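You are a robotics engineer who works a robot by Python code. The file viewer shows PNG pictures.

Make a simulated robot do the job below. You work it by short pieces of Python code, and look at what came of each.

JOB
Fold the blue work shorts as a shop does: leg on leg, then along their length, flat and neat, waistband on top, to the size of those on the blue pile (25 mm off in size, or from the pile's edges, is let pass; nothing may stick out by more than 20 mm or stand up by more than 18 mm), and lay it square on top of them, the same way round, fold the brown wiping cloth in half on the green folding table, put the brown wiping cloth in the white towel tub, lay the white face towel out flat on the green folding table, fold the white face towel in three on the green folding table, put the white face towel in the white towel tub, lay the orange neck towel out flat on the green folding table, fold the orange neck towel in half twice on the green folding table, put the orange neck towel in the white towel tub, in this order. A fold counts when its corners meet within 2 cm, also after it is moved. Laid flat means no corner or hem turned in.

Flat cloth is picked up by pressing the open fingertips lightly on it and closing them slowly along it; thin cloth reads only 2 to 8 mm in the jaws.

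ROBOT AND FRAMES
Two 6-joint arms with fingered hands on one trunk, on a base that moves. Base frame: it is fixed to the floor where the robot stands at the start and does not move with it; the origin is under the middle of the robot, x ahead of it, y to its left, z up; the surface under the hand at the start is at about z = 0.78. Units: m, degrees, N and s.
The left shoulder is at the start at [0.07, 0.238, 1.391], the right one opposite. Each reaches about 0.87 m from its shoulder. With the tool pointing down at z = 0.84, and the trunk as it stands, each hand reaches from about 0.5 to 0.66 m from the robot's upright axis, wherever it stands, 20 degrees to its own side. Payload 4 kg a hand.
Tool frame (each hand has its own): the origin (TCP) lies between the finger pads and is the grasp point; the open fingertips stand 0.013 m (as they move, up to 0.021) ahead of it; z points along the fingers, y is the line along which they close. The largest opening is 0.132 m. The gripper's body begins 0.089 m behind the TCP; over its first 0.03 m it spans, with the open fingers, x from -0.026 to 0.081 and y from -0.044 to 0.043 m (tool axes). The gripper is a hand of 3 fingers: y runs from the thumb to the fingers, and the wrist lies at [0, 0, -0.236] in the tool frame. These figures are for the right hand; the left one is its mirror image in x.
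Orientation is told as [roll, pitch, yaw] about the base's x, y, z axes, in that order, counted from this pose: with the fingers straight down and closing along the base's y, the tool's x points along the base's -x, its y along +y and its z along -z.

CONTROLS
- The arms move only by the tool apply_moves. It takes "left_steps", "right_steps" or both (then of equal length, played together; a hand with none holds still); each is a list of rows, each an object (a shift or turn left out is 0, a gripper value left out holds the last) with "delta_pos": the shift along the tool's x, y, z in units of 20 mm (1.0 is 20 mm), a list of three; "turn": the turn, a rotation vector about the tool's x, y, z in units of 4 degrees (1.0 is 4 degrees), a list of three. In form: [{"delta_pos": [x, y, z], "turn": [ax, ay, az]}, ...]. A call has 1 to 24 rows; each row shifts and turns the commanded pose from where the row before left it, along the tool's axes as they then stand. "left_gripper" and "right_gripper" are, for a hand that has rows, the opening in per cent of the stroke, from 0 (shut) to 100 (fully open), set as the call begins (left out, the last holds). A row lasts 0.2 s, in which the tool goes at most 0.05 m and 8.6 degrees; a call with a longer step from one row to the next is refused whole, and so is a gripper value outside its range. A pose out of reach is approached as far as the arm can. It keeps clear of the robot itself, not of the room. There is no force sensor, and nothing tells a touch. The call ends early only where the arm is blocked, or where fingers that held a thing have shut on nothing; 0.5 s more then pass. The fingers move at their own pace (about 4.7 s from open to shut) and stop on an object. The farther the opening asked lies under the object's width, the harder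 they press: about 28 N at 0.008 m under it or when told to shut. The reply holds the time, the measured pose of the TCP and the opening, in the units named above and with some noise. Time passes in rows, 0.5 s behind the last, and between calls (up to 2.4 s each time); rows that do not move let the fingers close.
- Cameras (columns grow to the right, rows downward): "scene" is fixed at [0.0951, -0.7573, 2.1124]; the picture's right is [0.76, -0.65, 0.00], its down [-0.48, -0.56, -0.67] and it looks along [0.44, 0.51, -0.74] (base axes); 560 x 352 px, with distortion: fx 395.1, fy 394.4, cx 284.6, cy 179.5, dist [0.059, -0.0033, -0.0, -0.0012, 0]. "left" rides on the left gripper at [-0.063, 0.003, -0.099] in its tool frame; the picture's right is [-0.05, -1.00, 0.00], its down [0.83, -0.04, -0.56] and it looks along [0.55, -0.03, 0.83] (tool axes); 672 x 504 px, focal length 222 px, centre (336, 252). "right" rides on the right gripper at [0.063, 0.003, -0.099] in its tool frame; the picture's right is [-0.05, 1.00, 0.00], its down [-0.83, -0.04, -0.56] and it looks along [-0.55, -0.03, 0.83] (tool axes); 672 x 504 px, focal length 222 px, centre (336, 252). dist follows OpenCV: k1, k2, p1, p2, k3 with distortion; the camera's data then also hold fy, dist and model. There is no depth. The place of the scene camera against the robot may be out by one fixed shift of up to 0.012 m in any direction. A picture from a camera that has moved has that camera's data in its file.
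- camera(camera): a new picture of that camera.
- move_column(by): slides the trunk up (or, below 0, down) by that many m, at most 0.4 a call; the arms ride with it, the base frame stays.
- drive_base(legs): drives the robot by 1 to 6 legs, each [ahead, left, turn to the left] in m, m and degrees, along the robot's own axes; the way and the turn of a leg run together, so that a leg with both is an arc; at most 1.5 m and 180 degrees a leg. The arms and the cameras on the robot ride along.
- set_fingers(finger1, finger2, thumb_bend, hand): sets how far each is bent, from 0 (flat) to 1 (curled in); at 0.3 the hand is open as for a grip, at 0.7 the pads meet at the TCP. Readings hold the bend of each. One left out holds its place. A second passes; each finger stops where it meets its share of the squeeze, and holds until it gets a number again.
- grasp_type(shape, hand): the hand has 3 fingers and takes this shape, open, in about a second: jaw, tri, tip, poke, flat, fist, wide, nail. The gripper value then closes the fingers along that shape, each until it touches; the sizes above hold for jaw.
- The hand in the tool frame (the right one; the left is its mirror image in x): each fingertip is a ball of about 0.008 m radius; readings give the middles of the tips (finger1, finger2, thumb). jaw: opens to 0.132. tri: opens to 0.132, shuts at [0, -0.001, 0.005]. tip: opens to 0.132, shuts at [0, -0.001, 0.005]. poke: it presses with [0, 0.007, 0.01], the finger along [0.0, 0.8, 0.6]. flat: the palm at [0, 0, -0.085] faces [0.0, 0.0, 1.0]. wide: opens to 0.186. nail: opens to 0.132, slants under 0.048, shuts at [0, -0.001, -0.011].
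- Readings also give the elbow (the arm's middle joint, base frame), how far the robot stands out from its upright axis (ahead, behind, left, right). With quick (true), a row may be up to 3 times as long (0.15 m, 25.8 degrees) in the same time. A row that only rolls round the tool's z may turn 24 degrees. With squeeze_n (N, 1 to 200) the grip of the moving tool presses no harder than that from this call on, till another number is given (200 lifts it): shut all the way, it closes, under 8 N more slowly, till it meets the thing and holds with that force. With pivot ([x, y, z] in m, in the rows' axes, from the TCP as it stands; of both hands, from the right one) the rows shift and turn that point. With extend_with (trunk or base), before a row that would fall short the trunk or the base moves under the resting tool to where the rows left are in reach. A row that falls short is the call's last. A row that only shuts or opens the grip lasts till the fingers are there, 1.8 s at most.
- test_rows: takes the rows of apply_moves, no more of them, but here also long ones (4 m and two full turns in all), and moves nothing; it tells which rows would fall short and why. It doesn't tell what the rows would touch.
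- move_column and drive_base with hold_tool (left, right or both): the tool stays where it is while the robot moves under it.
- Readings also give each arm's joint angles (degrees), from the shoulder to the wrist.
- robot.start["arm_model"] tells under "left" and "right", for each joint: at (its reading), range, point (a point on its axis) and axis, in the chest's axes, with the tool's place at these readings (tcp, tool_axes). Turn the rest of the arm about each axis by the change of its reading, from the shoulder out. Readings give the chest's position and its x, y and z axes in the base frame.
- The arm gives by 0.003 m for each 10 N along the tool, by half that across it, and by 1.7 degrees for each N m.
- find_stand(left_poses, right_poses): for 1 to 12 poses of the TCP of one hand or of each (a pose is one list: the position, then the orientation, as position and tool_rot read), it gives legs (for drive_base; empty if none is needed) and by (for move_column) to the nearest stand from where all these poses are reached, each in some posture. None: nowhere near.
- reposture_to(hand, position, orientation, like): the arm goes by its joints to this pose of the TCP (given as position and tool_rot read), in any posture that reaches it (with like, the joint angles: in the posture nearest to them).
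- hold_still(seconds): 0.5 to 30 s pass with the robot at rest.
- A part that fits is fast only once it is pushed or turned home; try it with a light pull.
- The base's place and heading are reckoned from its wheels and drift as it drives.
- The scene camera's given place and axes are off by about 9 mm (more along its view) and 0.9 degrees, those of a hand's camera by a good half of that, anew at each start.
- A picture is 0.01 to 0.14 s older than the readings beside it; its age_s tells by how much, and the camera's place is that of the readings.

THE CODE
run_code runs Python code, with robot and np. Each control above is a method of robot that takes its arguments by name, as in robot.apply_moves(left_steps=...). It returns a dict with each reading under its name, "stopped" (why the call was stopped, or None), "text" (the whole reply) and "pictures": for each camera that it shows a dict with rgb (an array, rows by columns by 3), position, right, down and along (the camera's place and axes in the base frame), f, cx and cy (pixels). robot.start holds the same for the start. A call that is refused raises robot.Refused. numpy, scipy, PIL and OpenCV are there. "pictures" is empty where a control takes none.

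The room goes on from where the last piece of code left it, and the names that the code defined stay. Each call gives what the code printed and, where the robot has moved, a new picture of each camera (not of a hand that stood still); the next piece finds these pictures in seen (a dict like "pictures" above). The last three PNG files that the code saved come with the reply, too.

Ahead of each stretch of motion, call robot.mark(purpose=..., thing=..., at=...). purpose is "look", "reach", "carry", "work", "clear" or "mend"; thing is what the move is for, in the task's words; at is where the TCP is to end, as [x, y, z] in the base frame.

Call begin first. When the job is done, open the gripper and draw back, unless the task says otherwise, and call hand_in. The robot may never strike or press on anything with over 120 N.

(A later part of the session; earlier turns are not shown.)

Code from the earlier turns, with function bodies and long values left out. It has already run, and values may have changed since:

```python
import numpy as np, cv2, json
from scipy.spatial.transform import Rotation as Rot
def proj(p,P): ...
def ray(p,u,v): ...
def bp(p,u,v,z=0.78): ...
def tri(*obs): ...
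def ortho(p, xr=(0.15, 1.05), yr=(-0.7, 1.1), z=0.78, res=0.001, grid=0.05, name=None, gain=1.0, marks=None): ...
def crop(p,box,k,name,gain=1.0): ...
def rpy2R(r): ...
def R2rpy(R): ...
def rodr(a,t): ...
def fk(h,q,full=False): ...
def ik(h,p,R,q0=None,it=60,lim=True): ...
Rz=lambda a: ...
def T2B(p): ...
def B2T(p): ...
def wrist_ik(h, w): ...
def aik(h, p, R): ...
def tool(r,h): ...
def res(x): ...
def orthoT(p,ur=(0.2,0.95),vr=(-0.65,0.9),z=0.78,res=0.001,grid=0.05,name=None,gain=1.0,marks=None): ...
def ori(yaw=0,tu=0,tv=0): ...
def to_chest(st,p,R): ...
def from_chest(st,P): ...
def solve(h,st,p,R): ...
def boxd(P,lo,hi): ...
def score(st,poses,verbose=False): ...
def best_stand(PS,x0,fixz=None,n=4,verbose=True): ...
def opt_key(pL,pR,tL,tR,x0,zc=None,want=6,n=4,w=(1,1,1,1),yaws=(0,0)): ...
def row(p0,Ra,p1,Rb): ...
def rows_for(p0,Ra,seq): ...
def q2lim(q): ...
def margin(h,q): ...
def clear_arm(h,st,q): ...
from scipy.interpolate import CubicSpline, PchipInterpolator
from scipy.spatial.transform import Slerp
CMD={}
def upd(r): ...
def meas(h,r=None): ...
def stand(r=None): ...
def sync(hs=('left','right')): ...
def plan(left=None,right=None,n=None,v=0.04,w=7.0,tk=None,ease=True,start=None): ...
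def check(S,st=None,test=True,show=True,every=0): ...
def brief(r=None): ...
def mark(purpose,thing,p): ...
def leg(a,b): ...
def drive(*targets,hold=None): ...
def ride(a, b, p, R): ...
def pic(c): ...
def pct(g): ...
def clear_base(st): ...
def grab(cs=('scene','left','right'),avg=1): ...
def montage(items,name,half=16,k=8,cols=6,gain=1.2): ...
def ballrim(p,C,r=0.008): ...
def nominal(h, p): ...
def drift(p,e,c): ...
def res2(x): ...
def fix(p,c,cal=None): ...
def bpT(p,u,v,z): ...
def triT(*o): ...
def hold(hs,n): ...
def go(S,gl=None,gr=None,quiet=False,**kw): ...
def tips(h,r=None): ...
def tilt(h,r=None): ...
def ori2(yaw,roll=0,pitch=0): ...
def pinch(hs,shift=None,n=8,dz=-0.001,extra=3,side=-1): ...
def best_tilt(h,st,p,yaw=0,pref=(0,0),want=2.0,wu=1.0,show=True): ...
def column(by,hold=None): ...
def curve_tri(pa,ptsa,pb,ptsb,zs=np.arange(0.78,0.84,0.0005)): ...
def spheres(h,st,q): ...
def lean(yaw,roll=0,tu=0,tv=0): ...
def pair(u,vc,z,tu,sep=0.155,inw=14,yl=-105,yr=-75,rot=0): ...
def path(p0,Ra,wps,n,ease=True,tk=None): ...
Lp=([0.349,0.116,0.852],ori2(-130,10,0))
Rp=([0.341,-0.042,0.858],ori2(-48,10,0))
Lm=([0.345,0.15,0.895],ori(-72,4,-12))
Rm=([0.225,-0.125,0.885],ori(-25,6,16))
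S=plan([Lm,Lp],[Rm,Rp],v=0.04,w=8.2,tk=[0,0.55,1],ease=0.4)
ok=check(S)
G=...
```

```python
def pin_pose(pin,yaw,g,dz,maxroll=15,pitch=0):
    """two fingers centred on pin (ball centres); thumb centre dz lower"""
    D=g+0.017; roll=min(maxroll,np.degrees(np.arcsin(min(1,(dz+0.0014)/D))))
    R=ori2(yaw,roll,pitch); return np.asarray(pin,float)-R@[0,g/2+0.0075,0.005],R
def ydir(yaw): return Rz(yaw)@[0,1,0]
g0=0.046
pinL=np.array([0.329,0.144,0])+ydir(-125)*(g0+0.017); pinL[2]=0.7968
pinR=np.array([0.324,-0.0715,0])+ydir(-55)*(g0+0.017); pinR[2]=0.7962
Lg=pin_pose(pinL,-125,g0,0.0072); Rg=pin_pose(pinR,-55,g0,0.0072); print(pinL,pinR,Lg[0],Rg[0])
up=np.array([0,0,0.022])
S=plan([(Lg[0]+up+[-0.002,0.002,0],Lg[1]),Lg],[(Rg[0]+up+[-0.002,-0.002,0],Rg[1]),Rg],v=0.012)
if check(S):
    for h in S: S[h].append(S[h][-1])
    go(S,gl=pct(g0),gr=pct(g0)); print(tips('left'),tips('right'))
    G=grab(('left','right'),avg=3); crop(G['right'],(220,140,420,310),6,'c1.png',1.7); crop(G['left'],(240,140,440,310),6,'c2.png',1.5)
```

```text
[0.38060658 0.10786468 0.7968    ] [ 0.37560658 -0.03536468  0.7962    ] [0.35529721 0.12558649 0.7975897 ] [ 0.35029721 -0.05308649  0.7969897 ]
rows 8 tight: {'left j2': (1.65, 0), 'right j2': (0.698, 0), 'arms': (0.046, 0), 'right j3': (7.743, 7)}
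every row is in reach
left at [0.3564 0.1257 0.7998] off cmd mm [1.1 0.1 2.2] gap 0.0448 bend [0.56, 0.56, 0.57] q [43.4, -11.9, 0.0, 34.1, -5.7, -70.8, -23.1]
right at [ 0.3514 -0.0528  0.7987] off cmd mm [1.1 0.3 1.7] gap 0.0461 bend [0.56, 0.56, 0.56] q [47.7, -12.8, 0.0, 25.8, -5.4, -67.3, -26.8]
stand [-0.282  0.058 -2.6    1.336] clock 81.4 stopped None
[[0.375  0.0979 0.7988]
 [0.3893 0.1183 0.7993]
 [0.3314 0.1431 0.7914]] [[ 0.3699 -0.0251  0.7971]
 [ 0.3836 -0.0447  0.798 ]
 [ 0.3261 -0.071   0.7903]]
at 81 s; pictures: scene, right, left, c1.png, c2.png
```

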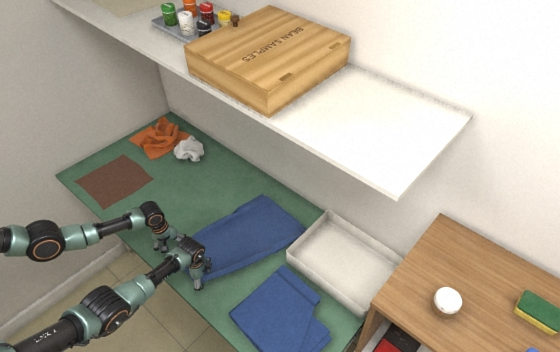

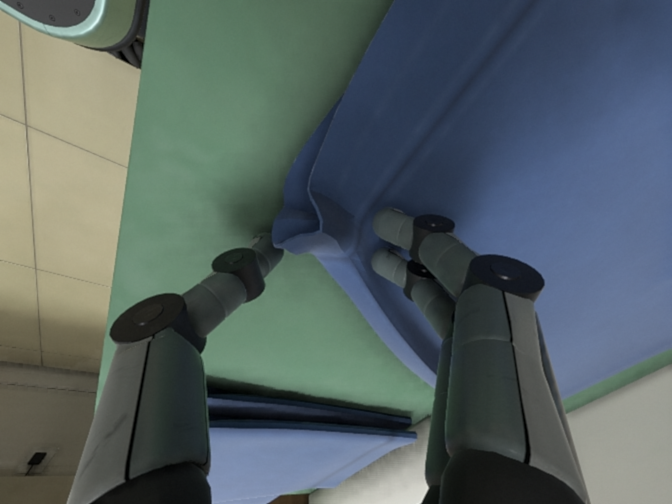

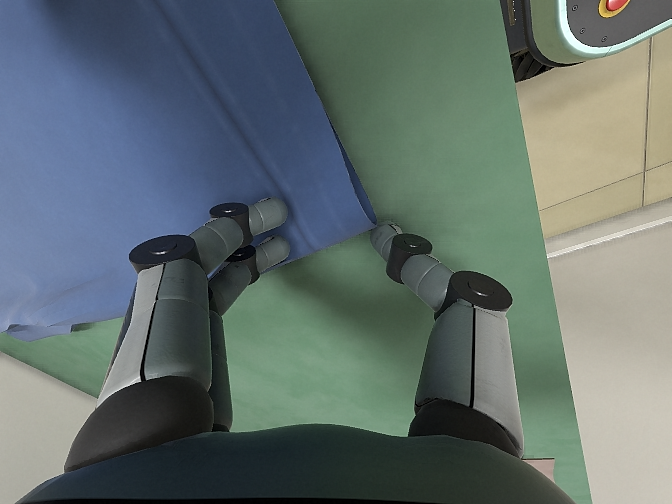

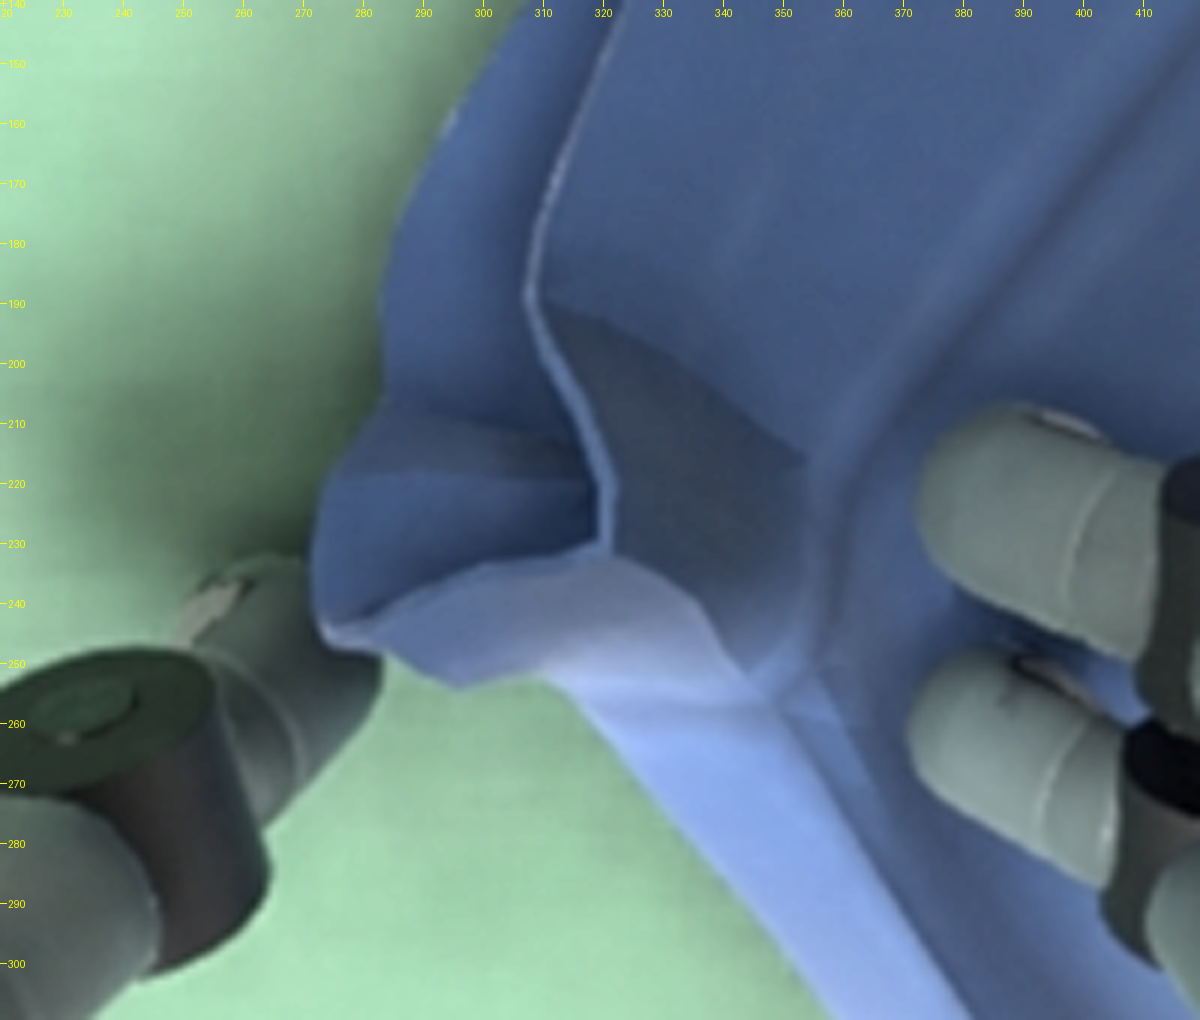

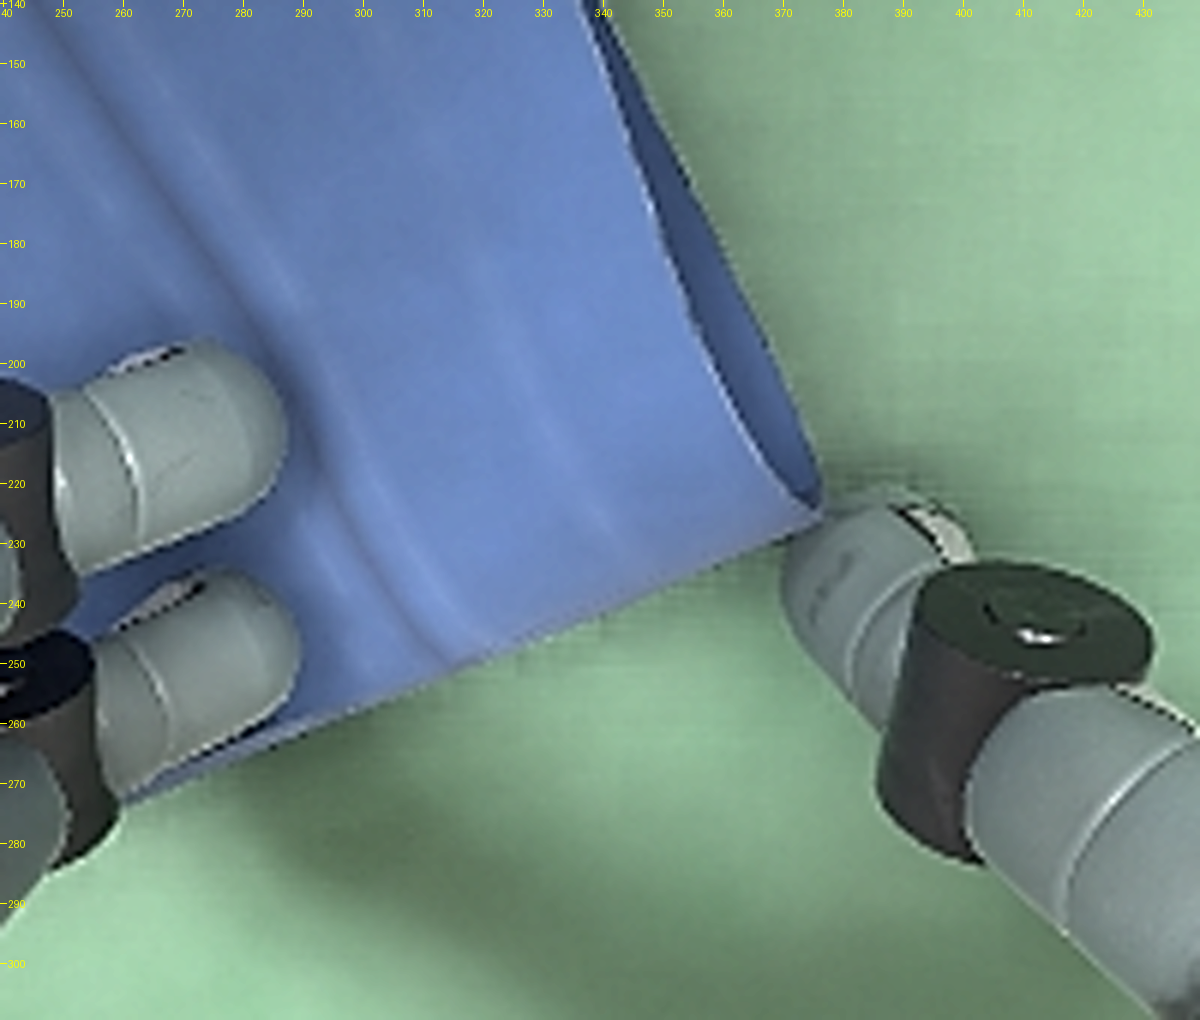

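```python
def close_rows(pin,yaw,g0,dz,n=11,gend=0.008,drift=(0,0,0),maxroll=17,pitch=0,speed=0.028):
    out=[]
    for i in range(n):
        g=max(gend,g0-speed*0.2*(i+1)); f=(g0-g)/(g0-gend)
        out.append(pin_pose(np.asarray(pin)+f*np.asarray(drift),yaw,g,dz,maxroll,pitch))
    return out
S={'left':close_rows(pinL,-125,g0,0.0085),'right':close_rows(pinR,-55,g0,0.0088,drift=(0,-0.006,0))}
if check(S):
    mark('work','blue work shorts (waistband)',S['right'][-1][0])
    r=go(S,gl=0,gr=0); print(r['left_fingertips'],r['right_fingertips'])
    G=grab(('left','right'),avg=2); crop(G['right'],(220,140,420,310),6,'c1.png',1.7); crop(G['left'],(240,140,440,310),6,'c2.png',1.5)
```

```text
rows 11 tight: {'left j2': (4.037, 4), 'right j2': (4.212, 4)}
every row is in reach
left at [0.3718 0.1143 0.7997] off cmd mm [ 1.4 -0.7  1.5] gap 0.0 bend [0.7, 0.7, 0.7] q [37.9, -11.5, 0.0, 42.3, -1.7, -65.3, -25.9]
right at [ 0.3674 -0.0471  0.7996] off cmd mm [2.  1.5 2. ] gap 0.0 bend [0.7, 0.7, 0.69] q [40.5, -11.8, 0.0, 37.7, -0.3, -64.0, -31.1]
stand [-0.281  0.058 -2.6    1.336] clock 84.1 stopped None
[[-0.0117, 0.0078, 0.0068], [0.0121, 0.0074, 0.0071], [0.0, -0.0077, 0.0058]] [[0.0119, 0.0065, 0.0072], [-0.0124, 0.0048, 0.0064], [0.0003, -0.0131, 0.0048]]
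at 84 s; pictures: scene, right, left, c1.png, c2.png
```

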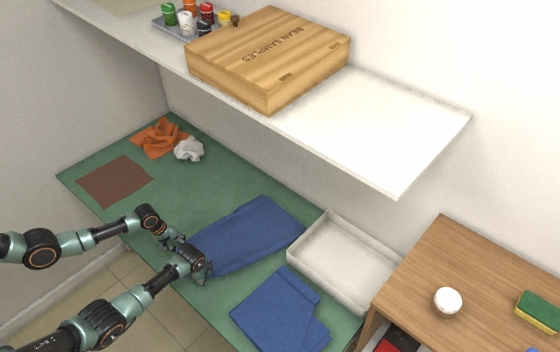

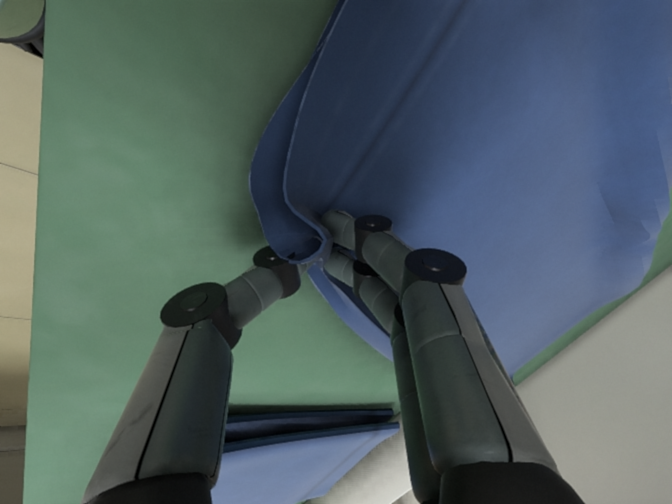

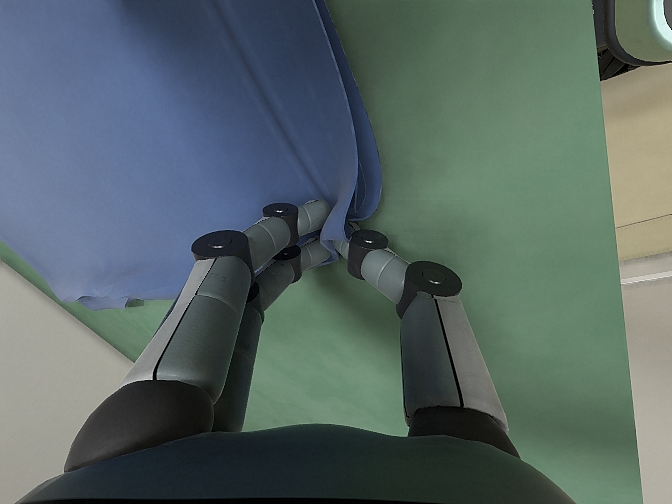

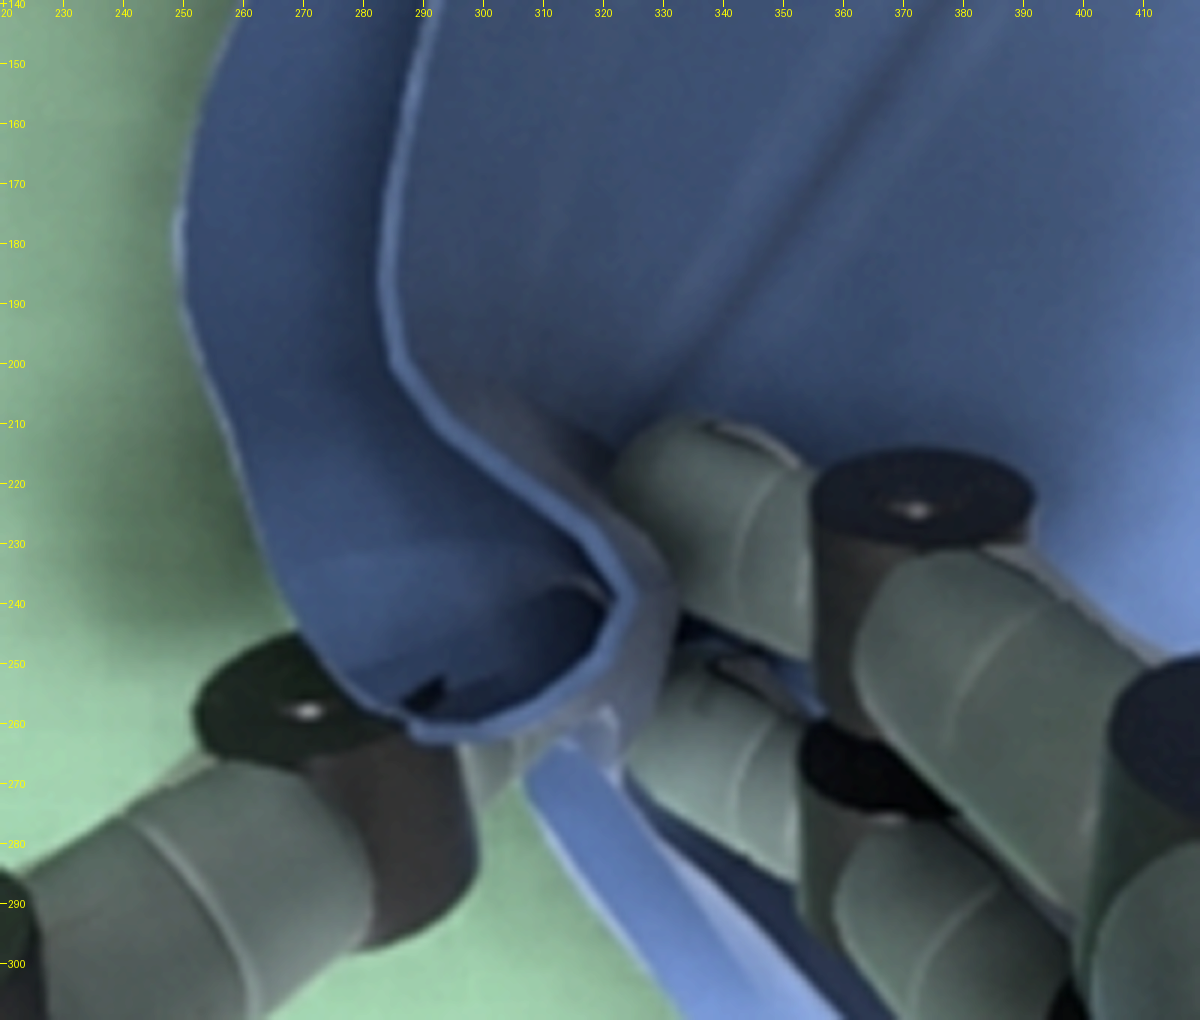

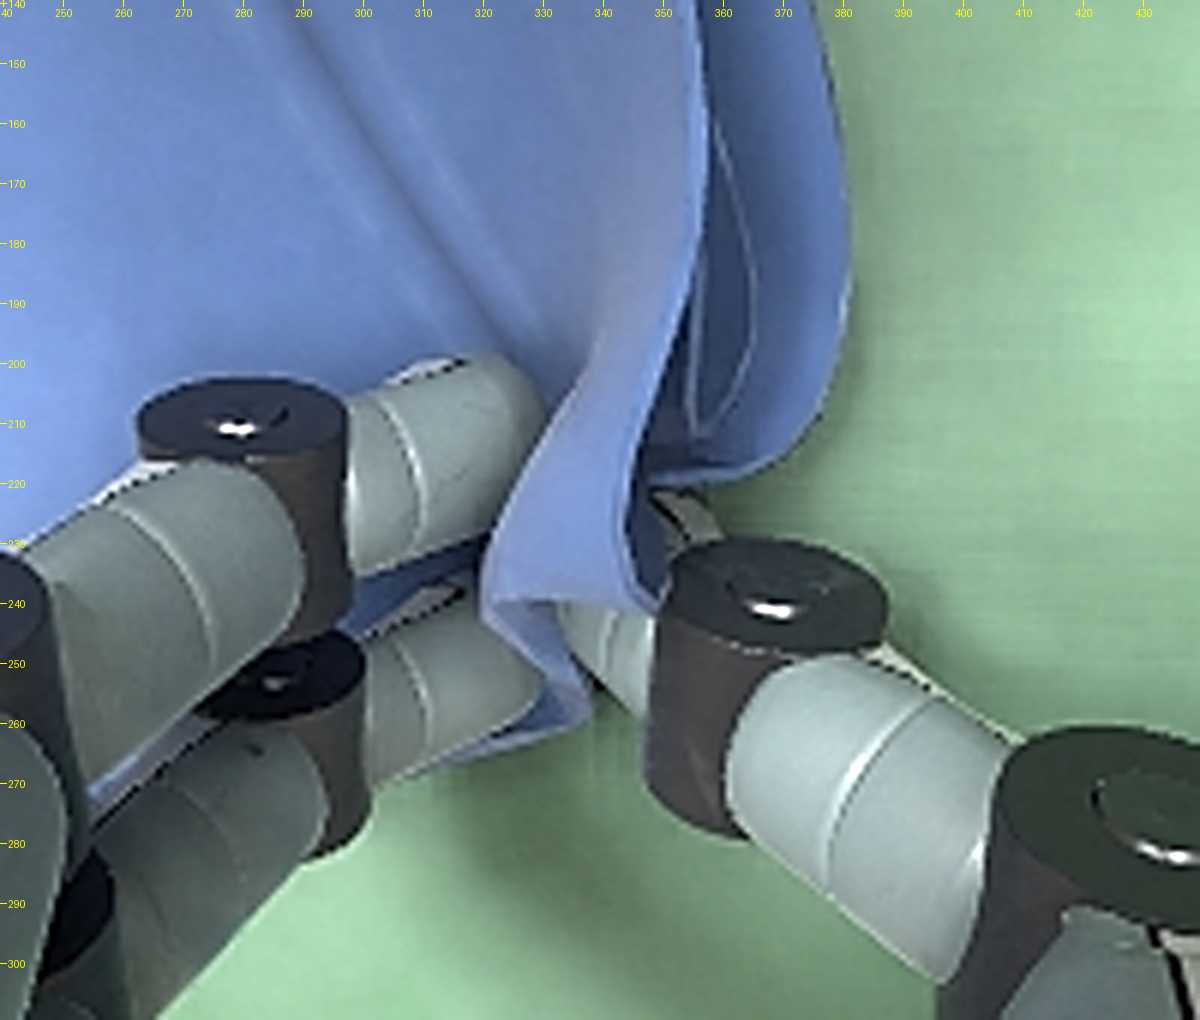

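```python
pl_,Rl=CMD['left']; pr_,Rr=CMD['right']
Lg=(pl_+[0.002,0,0.045],lean(-118,20,4,-4)); Rg=(pr_+[0.002,0,0.045],lean(-62,20,4,4))
S=plan([Lg],[Rg],v=0.008)
if check(S):
    r=go(S); print(r['left_fingertips'],r['right_fingertips'])
    G=grab(avg=2); crop(G['right'],(200,100,420,340),5,'c1.png',1.7); crop(G['left'],(240,100,460,340),5,'c2.png',1.5); crop(G['scene'],(140,180,320,310),7,'c3.png',1.5)
```

```text
rows 8 tight: {'left j2': (0.83, 7), 'right j2': (1.277, 7)}
every row is in reach
left at [0.3728 0.1146 0.8432] off cmd mm [ 0.4 -0.4 -0. ] gap 0.0 bend [0.7, 0.7, 0.7] q [28.3, -12.0, 0.0, 63.7, 0.2, -69.2, -21.9]
right at [ 0.3678 -0.048   0.8437] off cmd mm [0.4 0.5 1.1] gap 0.0 bend [0.71, 0.71, 0.69] q [30.1, -12.0, 0.0, 61.1, 2.4, -69.4, -26.7]
stand [-0.281  0.058 -2.6    1.336] clock 86.9 stopped None
[[-0.0117, 0.0078, 0.0068], [0.0126, 0.0061, 0.0055], [-0.0001, -0.0075, 0.0051]] [[0.012, 0.0042, 0.0055], [-0.012, 0.0037, 0.0071], [0.0, -0.0107, 0.0035]]
at 87 s; pictures: scene, right, left, c1.png, c2.png, c3.png
```

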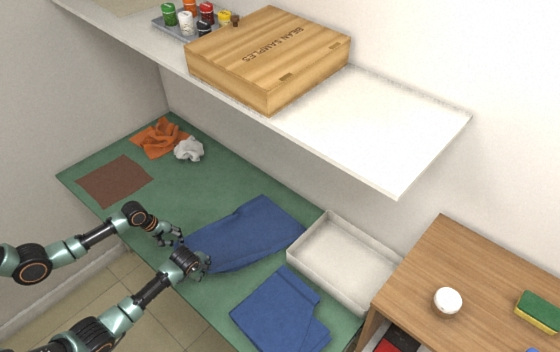

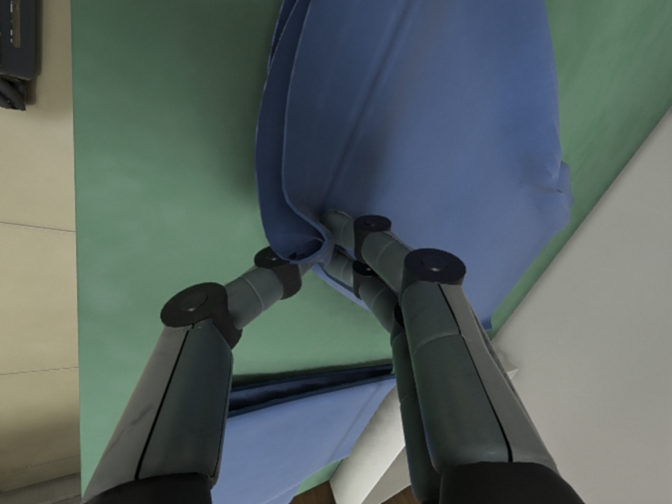

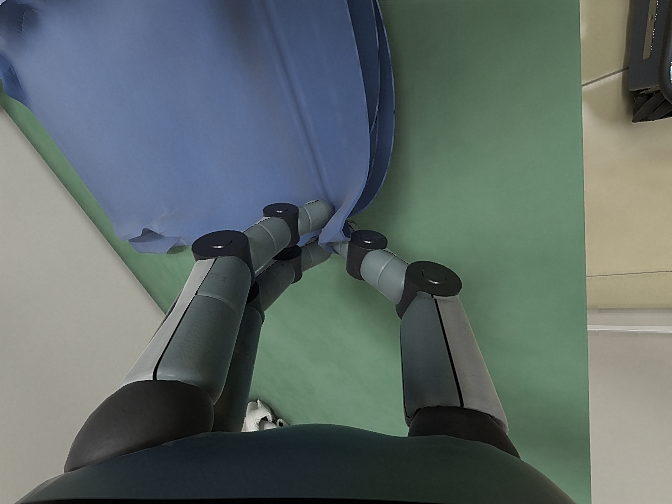

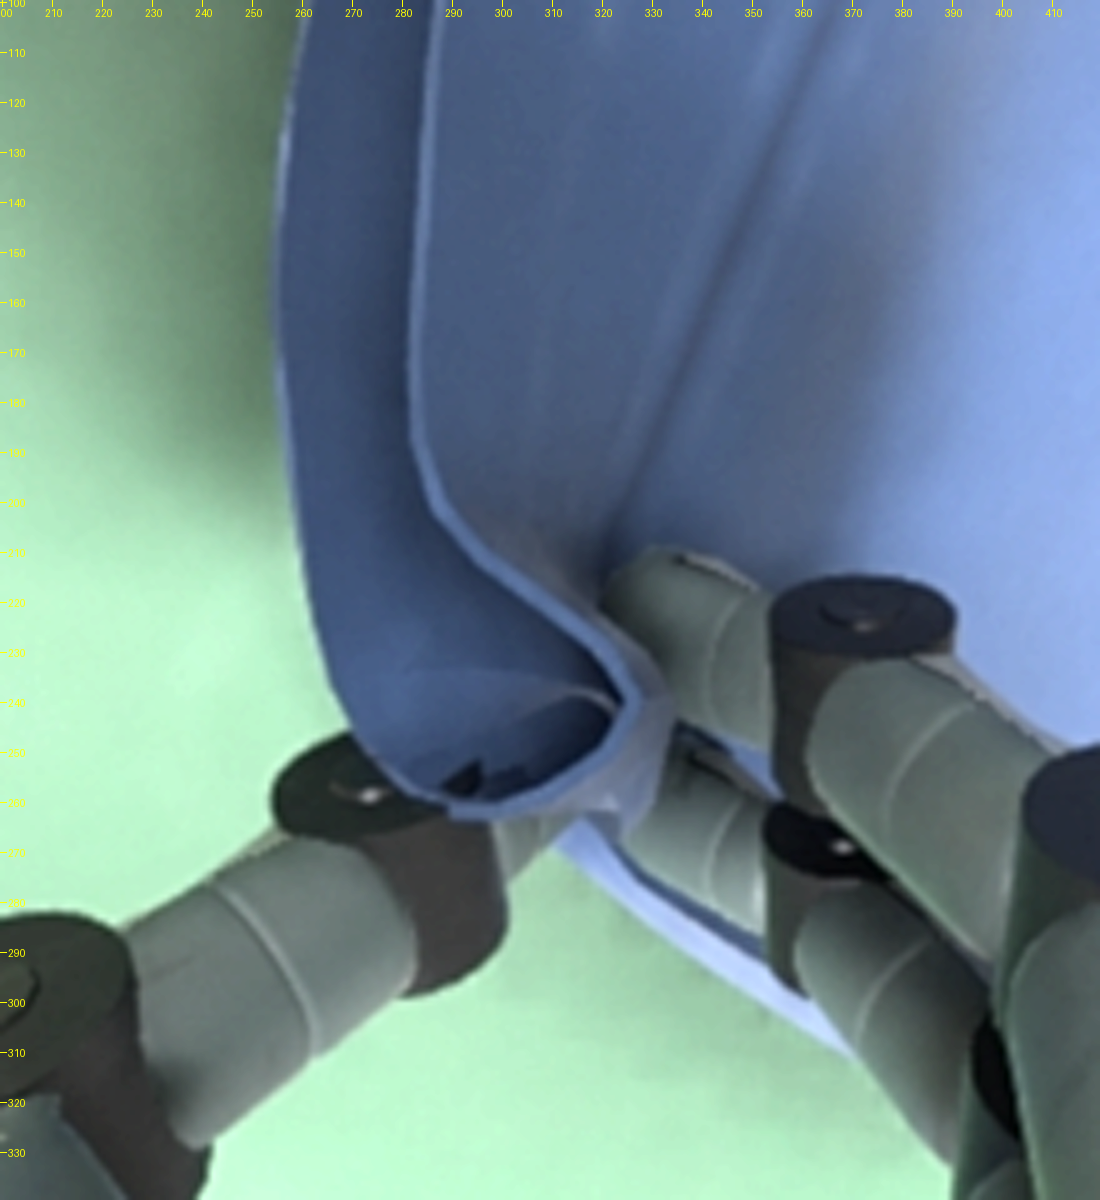

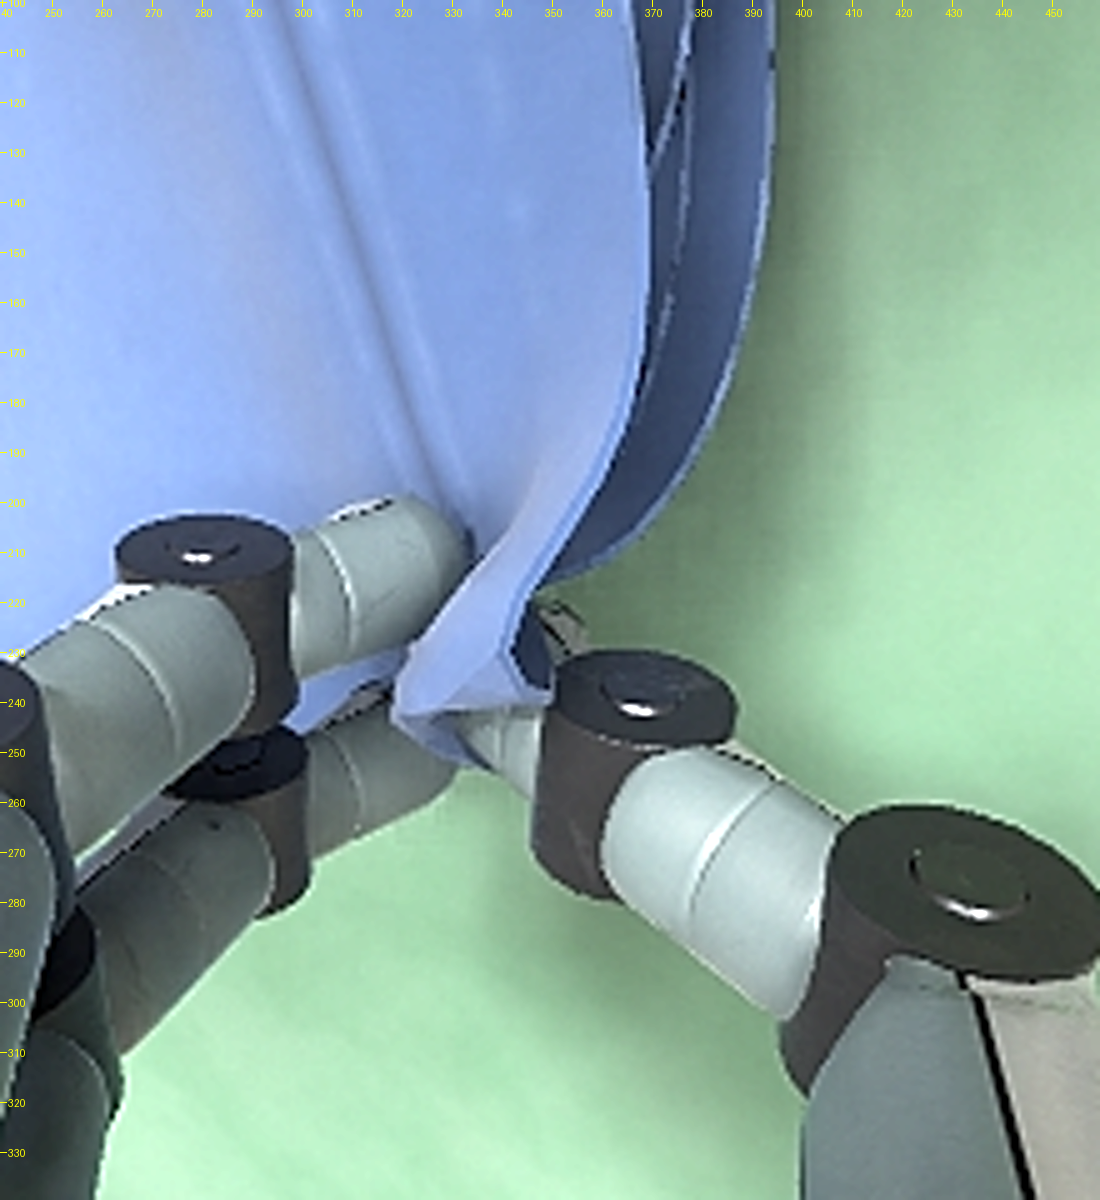

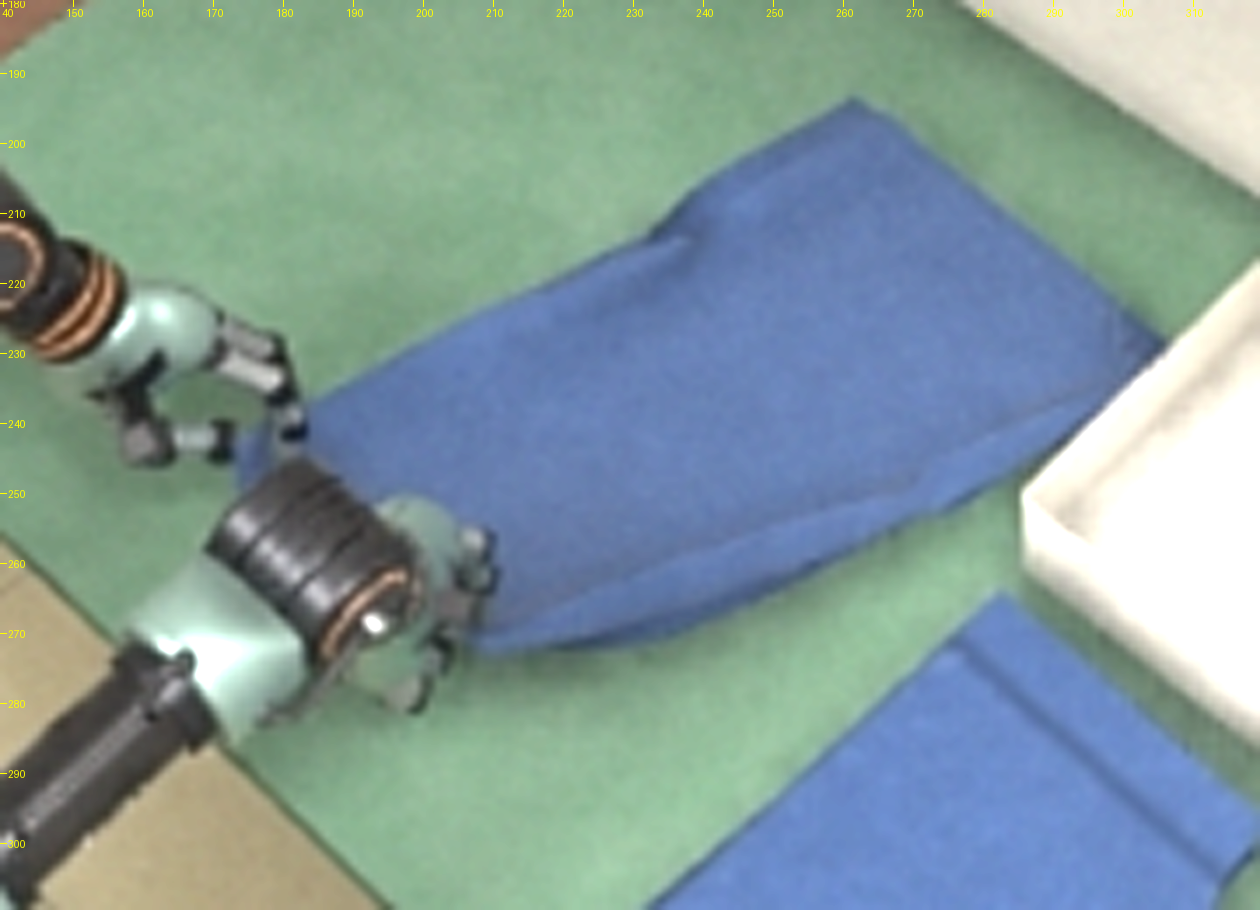

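```python
for h in('left','right'):
    r=upd(robot.set_fingers(finger1=0.75,finger2=0.75,thumb_bend=0.73,hand=h)); print(h,r[h+'_bend'],r[h+'_finger_gap'],r[h+'_fingertips'])
G=grab(('left','right'),avg=1); crop(G['right'],(240,180,400,300),6,'c1.png',1.7); crop(G['left'],(270,180,430,300),6,'c2.png',1.5)
```

```text
left [0.71, 0.71, 0.69] 0.0038 [[-0.0113, 0.0056, 0.0031], [0.0121, 0.0067, 0.0033], [0.0004, -0.0088, 0.0042]]
right [0.71, 0.72, 0.69] 0.0051 [[0.0129, 0.007, 0.0035], [-0.0118, 0.0044, 0.0024], [0.0001, -0.0099, 0.0035]]
at 89 s; pictures: scene, right, left, c1.png, c2.png
```

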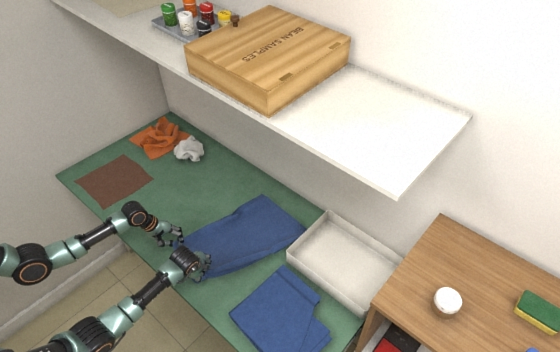

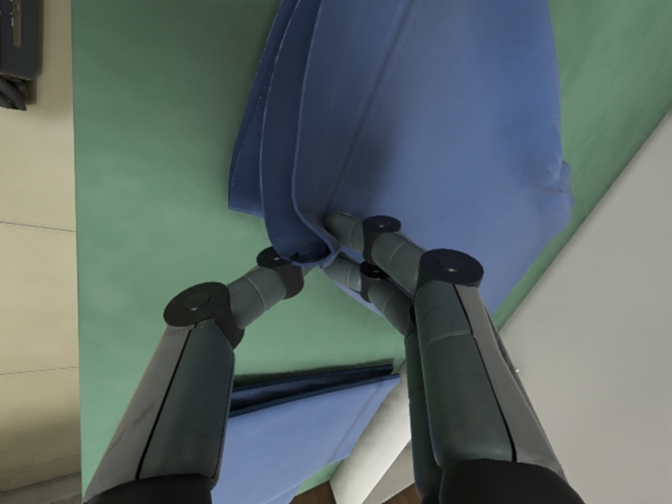

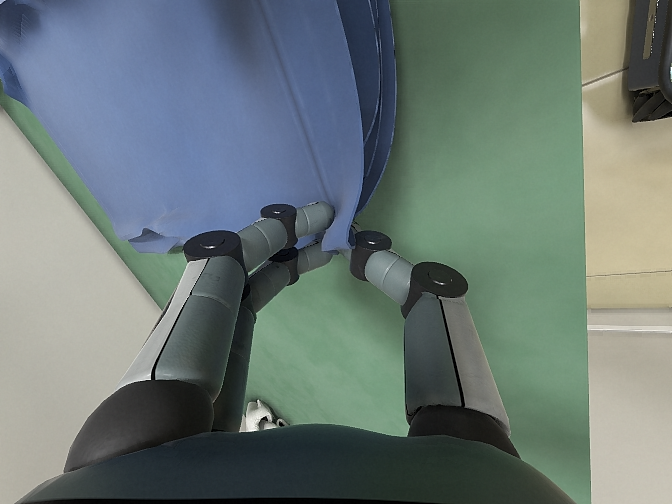

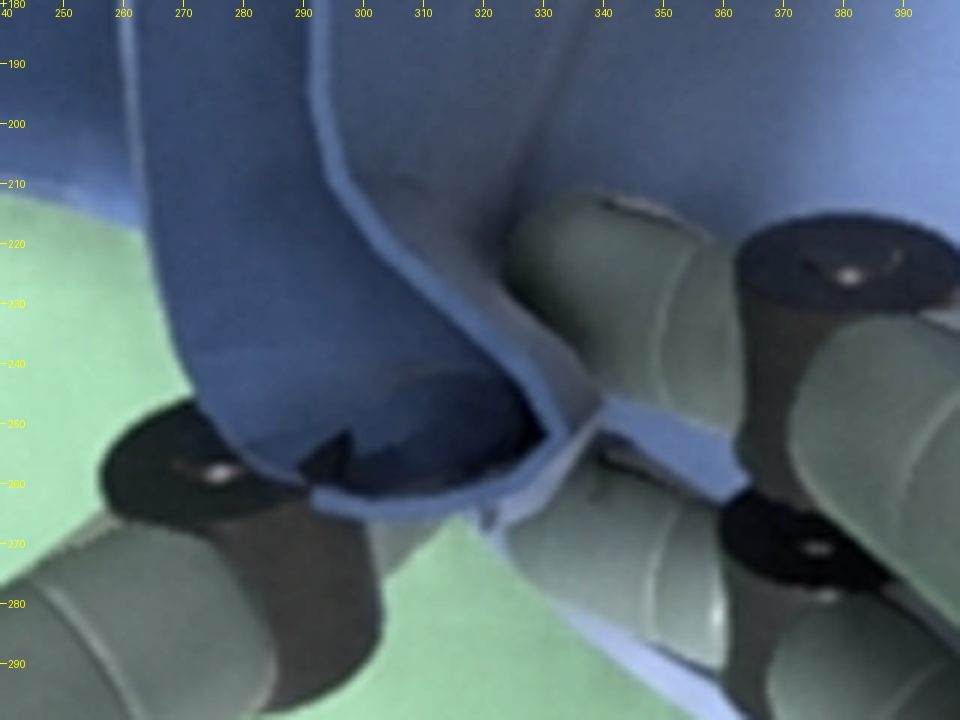

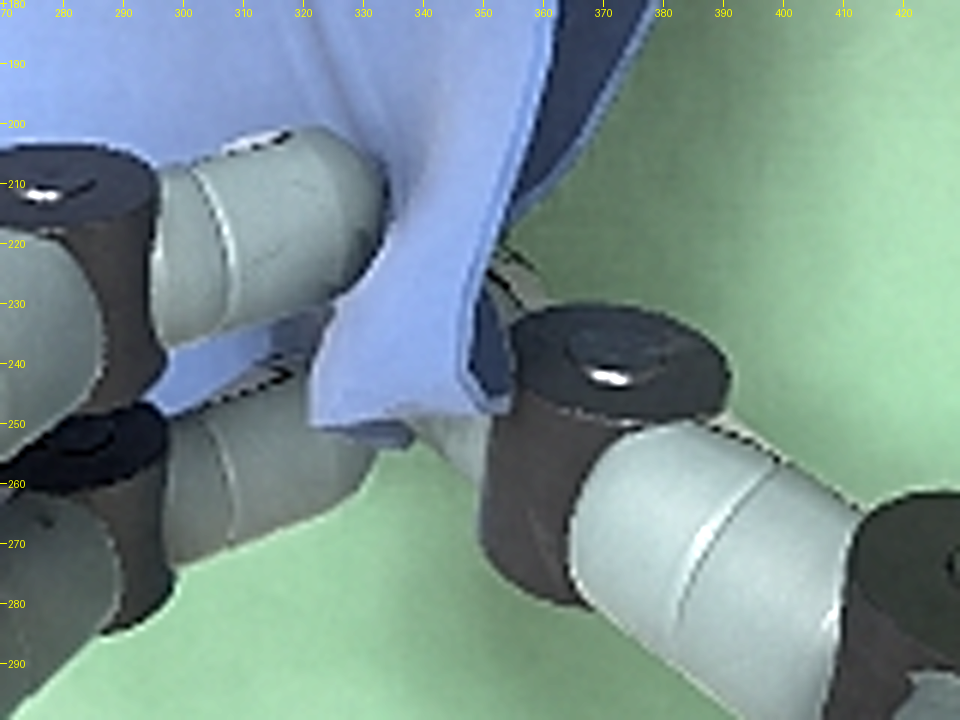

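```python
G=grab(avg=3); crop(G['right'],(190,0,420,330),3,'c1.png',1.7); crop(G['scene'],(140,180,320,310),7,'c3.png',1.5); crop(G['left'],(300,0,440,260),4,'c2.png',1.5)
for z in(0.785,0.795,0.805): print(z,bpT(G['right'],229,209,z).round(4),bpT(G['right'],262,218,z).round(4),bpT(G['right'],240,140,z).round(4))
print(tips('right'))
```

```text
0.785 [ 0.3235 -0.0552  0.785 ] [ 0.3441 -0.0561  0.785 ] [ 0.3215 -0.0145  0.785 ]
0.795 [ 0.3225 -0.0522  0.795 ] [ 0.3418 -0.0531  0.795 ] [ 0.3206 -0.0143  0.795 ]
0.805 [ 0.3215 -0.0492  0.805 ] [ 0.3394 -0.05    0.805 ] [ 0.3198 -0.014   0.805 ]
[[ 0.3685 -0.0329  0.8434]
 [ 0.3776 -0.056   0.8425]
 [ 0.3609 -0.0512  0.8358]]
at 89 s; pictures: c1.png, c3.png, c2.png
```

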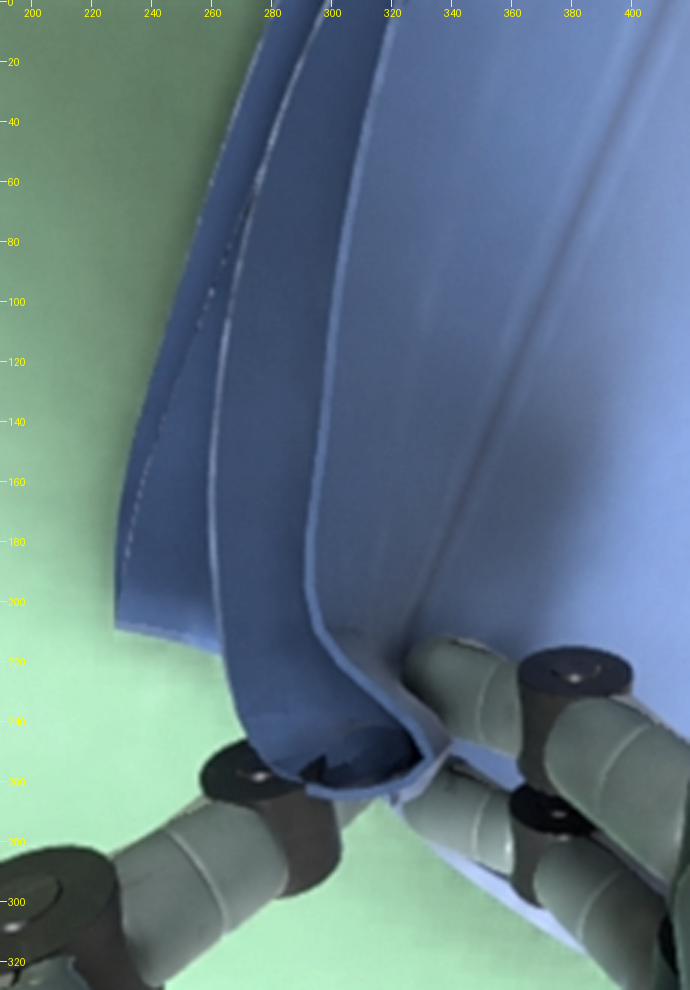

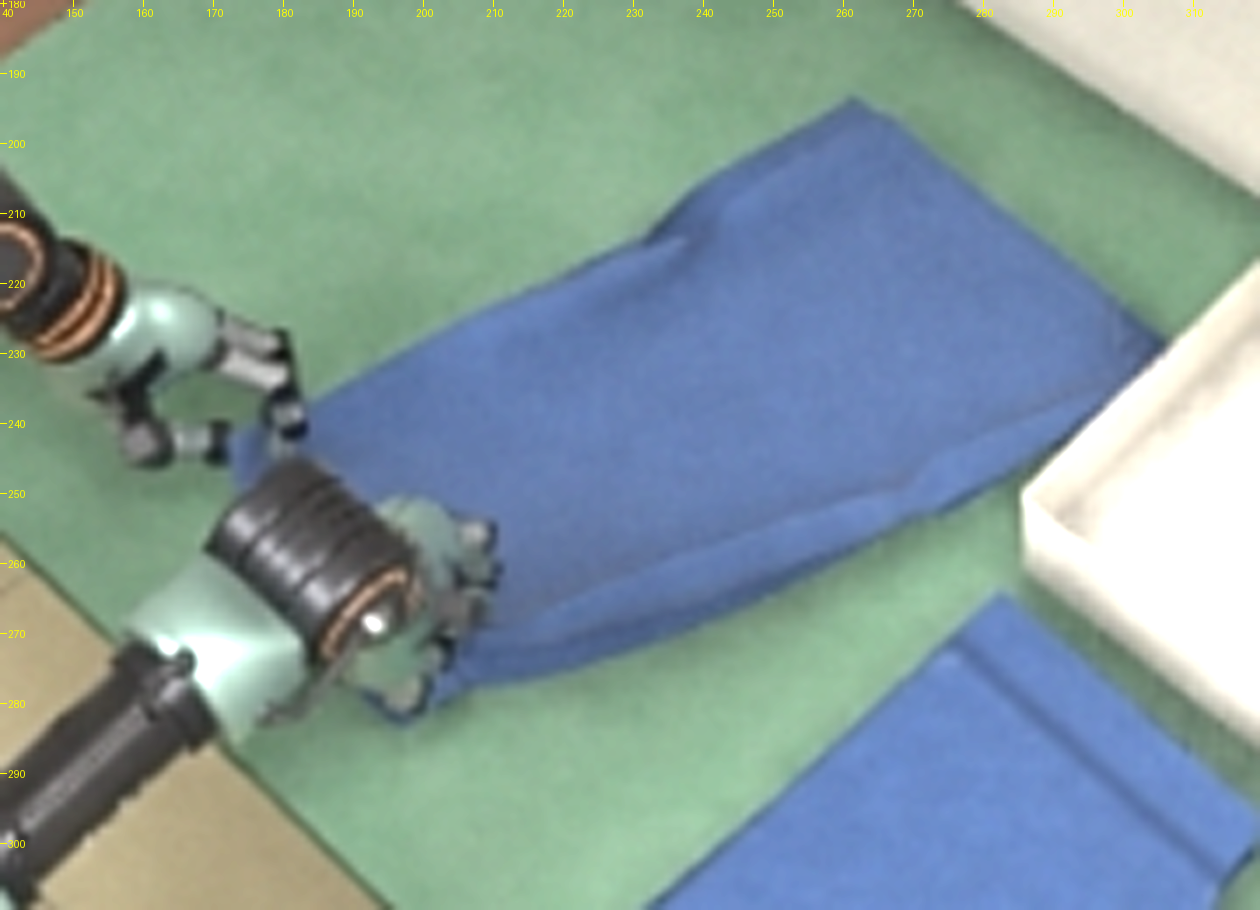

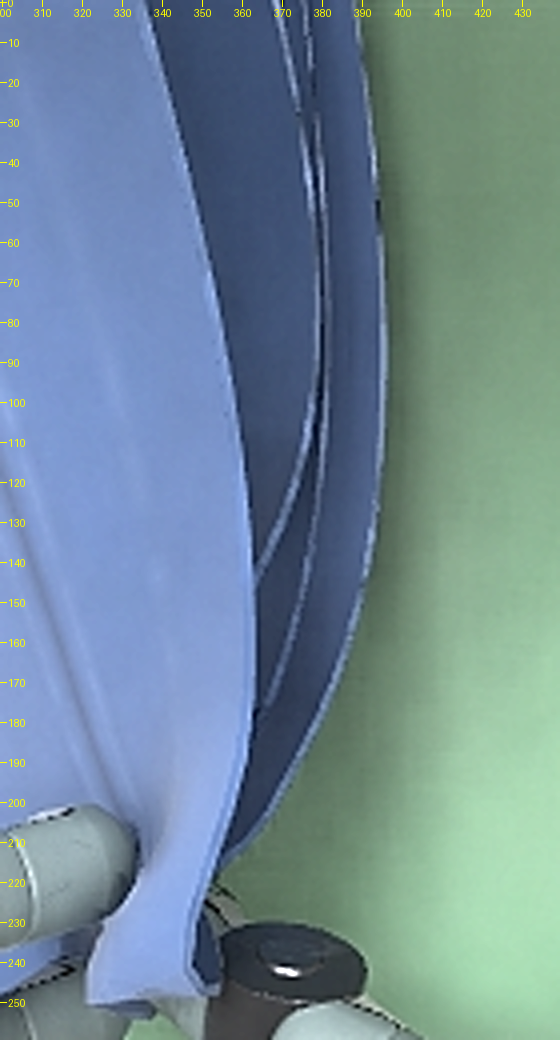

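```python
mark('mend','blue work shorts (waistband)',[0.352,-0.043,0.80])
Lg=([0.3705,0.115,0.808],ori2(-122,18,0)); Rg=([0.364,-0.046,0.806],ori2(-52,14,0))
S=plan([Lg],[Rg],v=0.012)
if check(S):
    go(S,quiet=True)
    g0=0.048; pinR=np.array([0.373,-0.017,0.7962]); yR=-38
    Rg=pin_pose(pinR,yR,g0,0.008)
    p,R=CMD['right']
    S={'right':[(p,R)]*3+path(p,R,[(Rg[0]+[0,-0.003,0.009],Rg[1])],5,0.3)}
    if check(S):
        go(S,gr=pct(g0)); print(tips('right'))
        G=grab(('right',),avg=3); crop(G['right'],(220,140,420,310),6,'c1.png',1.7)
```

```text
rows 4 tight: {'left j2': (1.139, 0), 'right j2': (1.719, 0), 'arms': (0.047, 3)}
every row is in reach
rows 8 tight: {'right j2': (4.742, 2), 'arms': (0.047, 2), 'right j3': (4.506, 6), 'right unreachable': (-1, 7)}
every row is in reach
left at [0.3712 0.115  0.8083] off cmd mm [0.7 0.  0.3] gap 0.0038 bend [0.71, 0.72, 0.69] q [35.5, -12.0, 0.0, 47.8, -2.8, -67.2, -23.2]
right at [ 0.354  -0.0445  0.8058] off cmd mm [0.7 0.6 0.2] gap 0.0486 bend [0.55, 0.55, 0.55] q [50.0, -12.5, 0.0, 23.2, -2.0, -67.6, -44.8]
stand [-0.281  0.058 -2.6    1.336] clock 93.9 stopped None
[[ 0.364  -0.0111  0.806 ]
 [ 0.384  -0.0254  0.8056]
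 [ 0.335  -0.0701  0.7973]]
at 94 s; pictures: scene, right, left, c1.png
```

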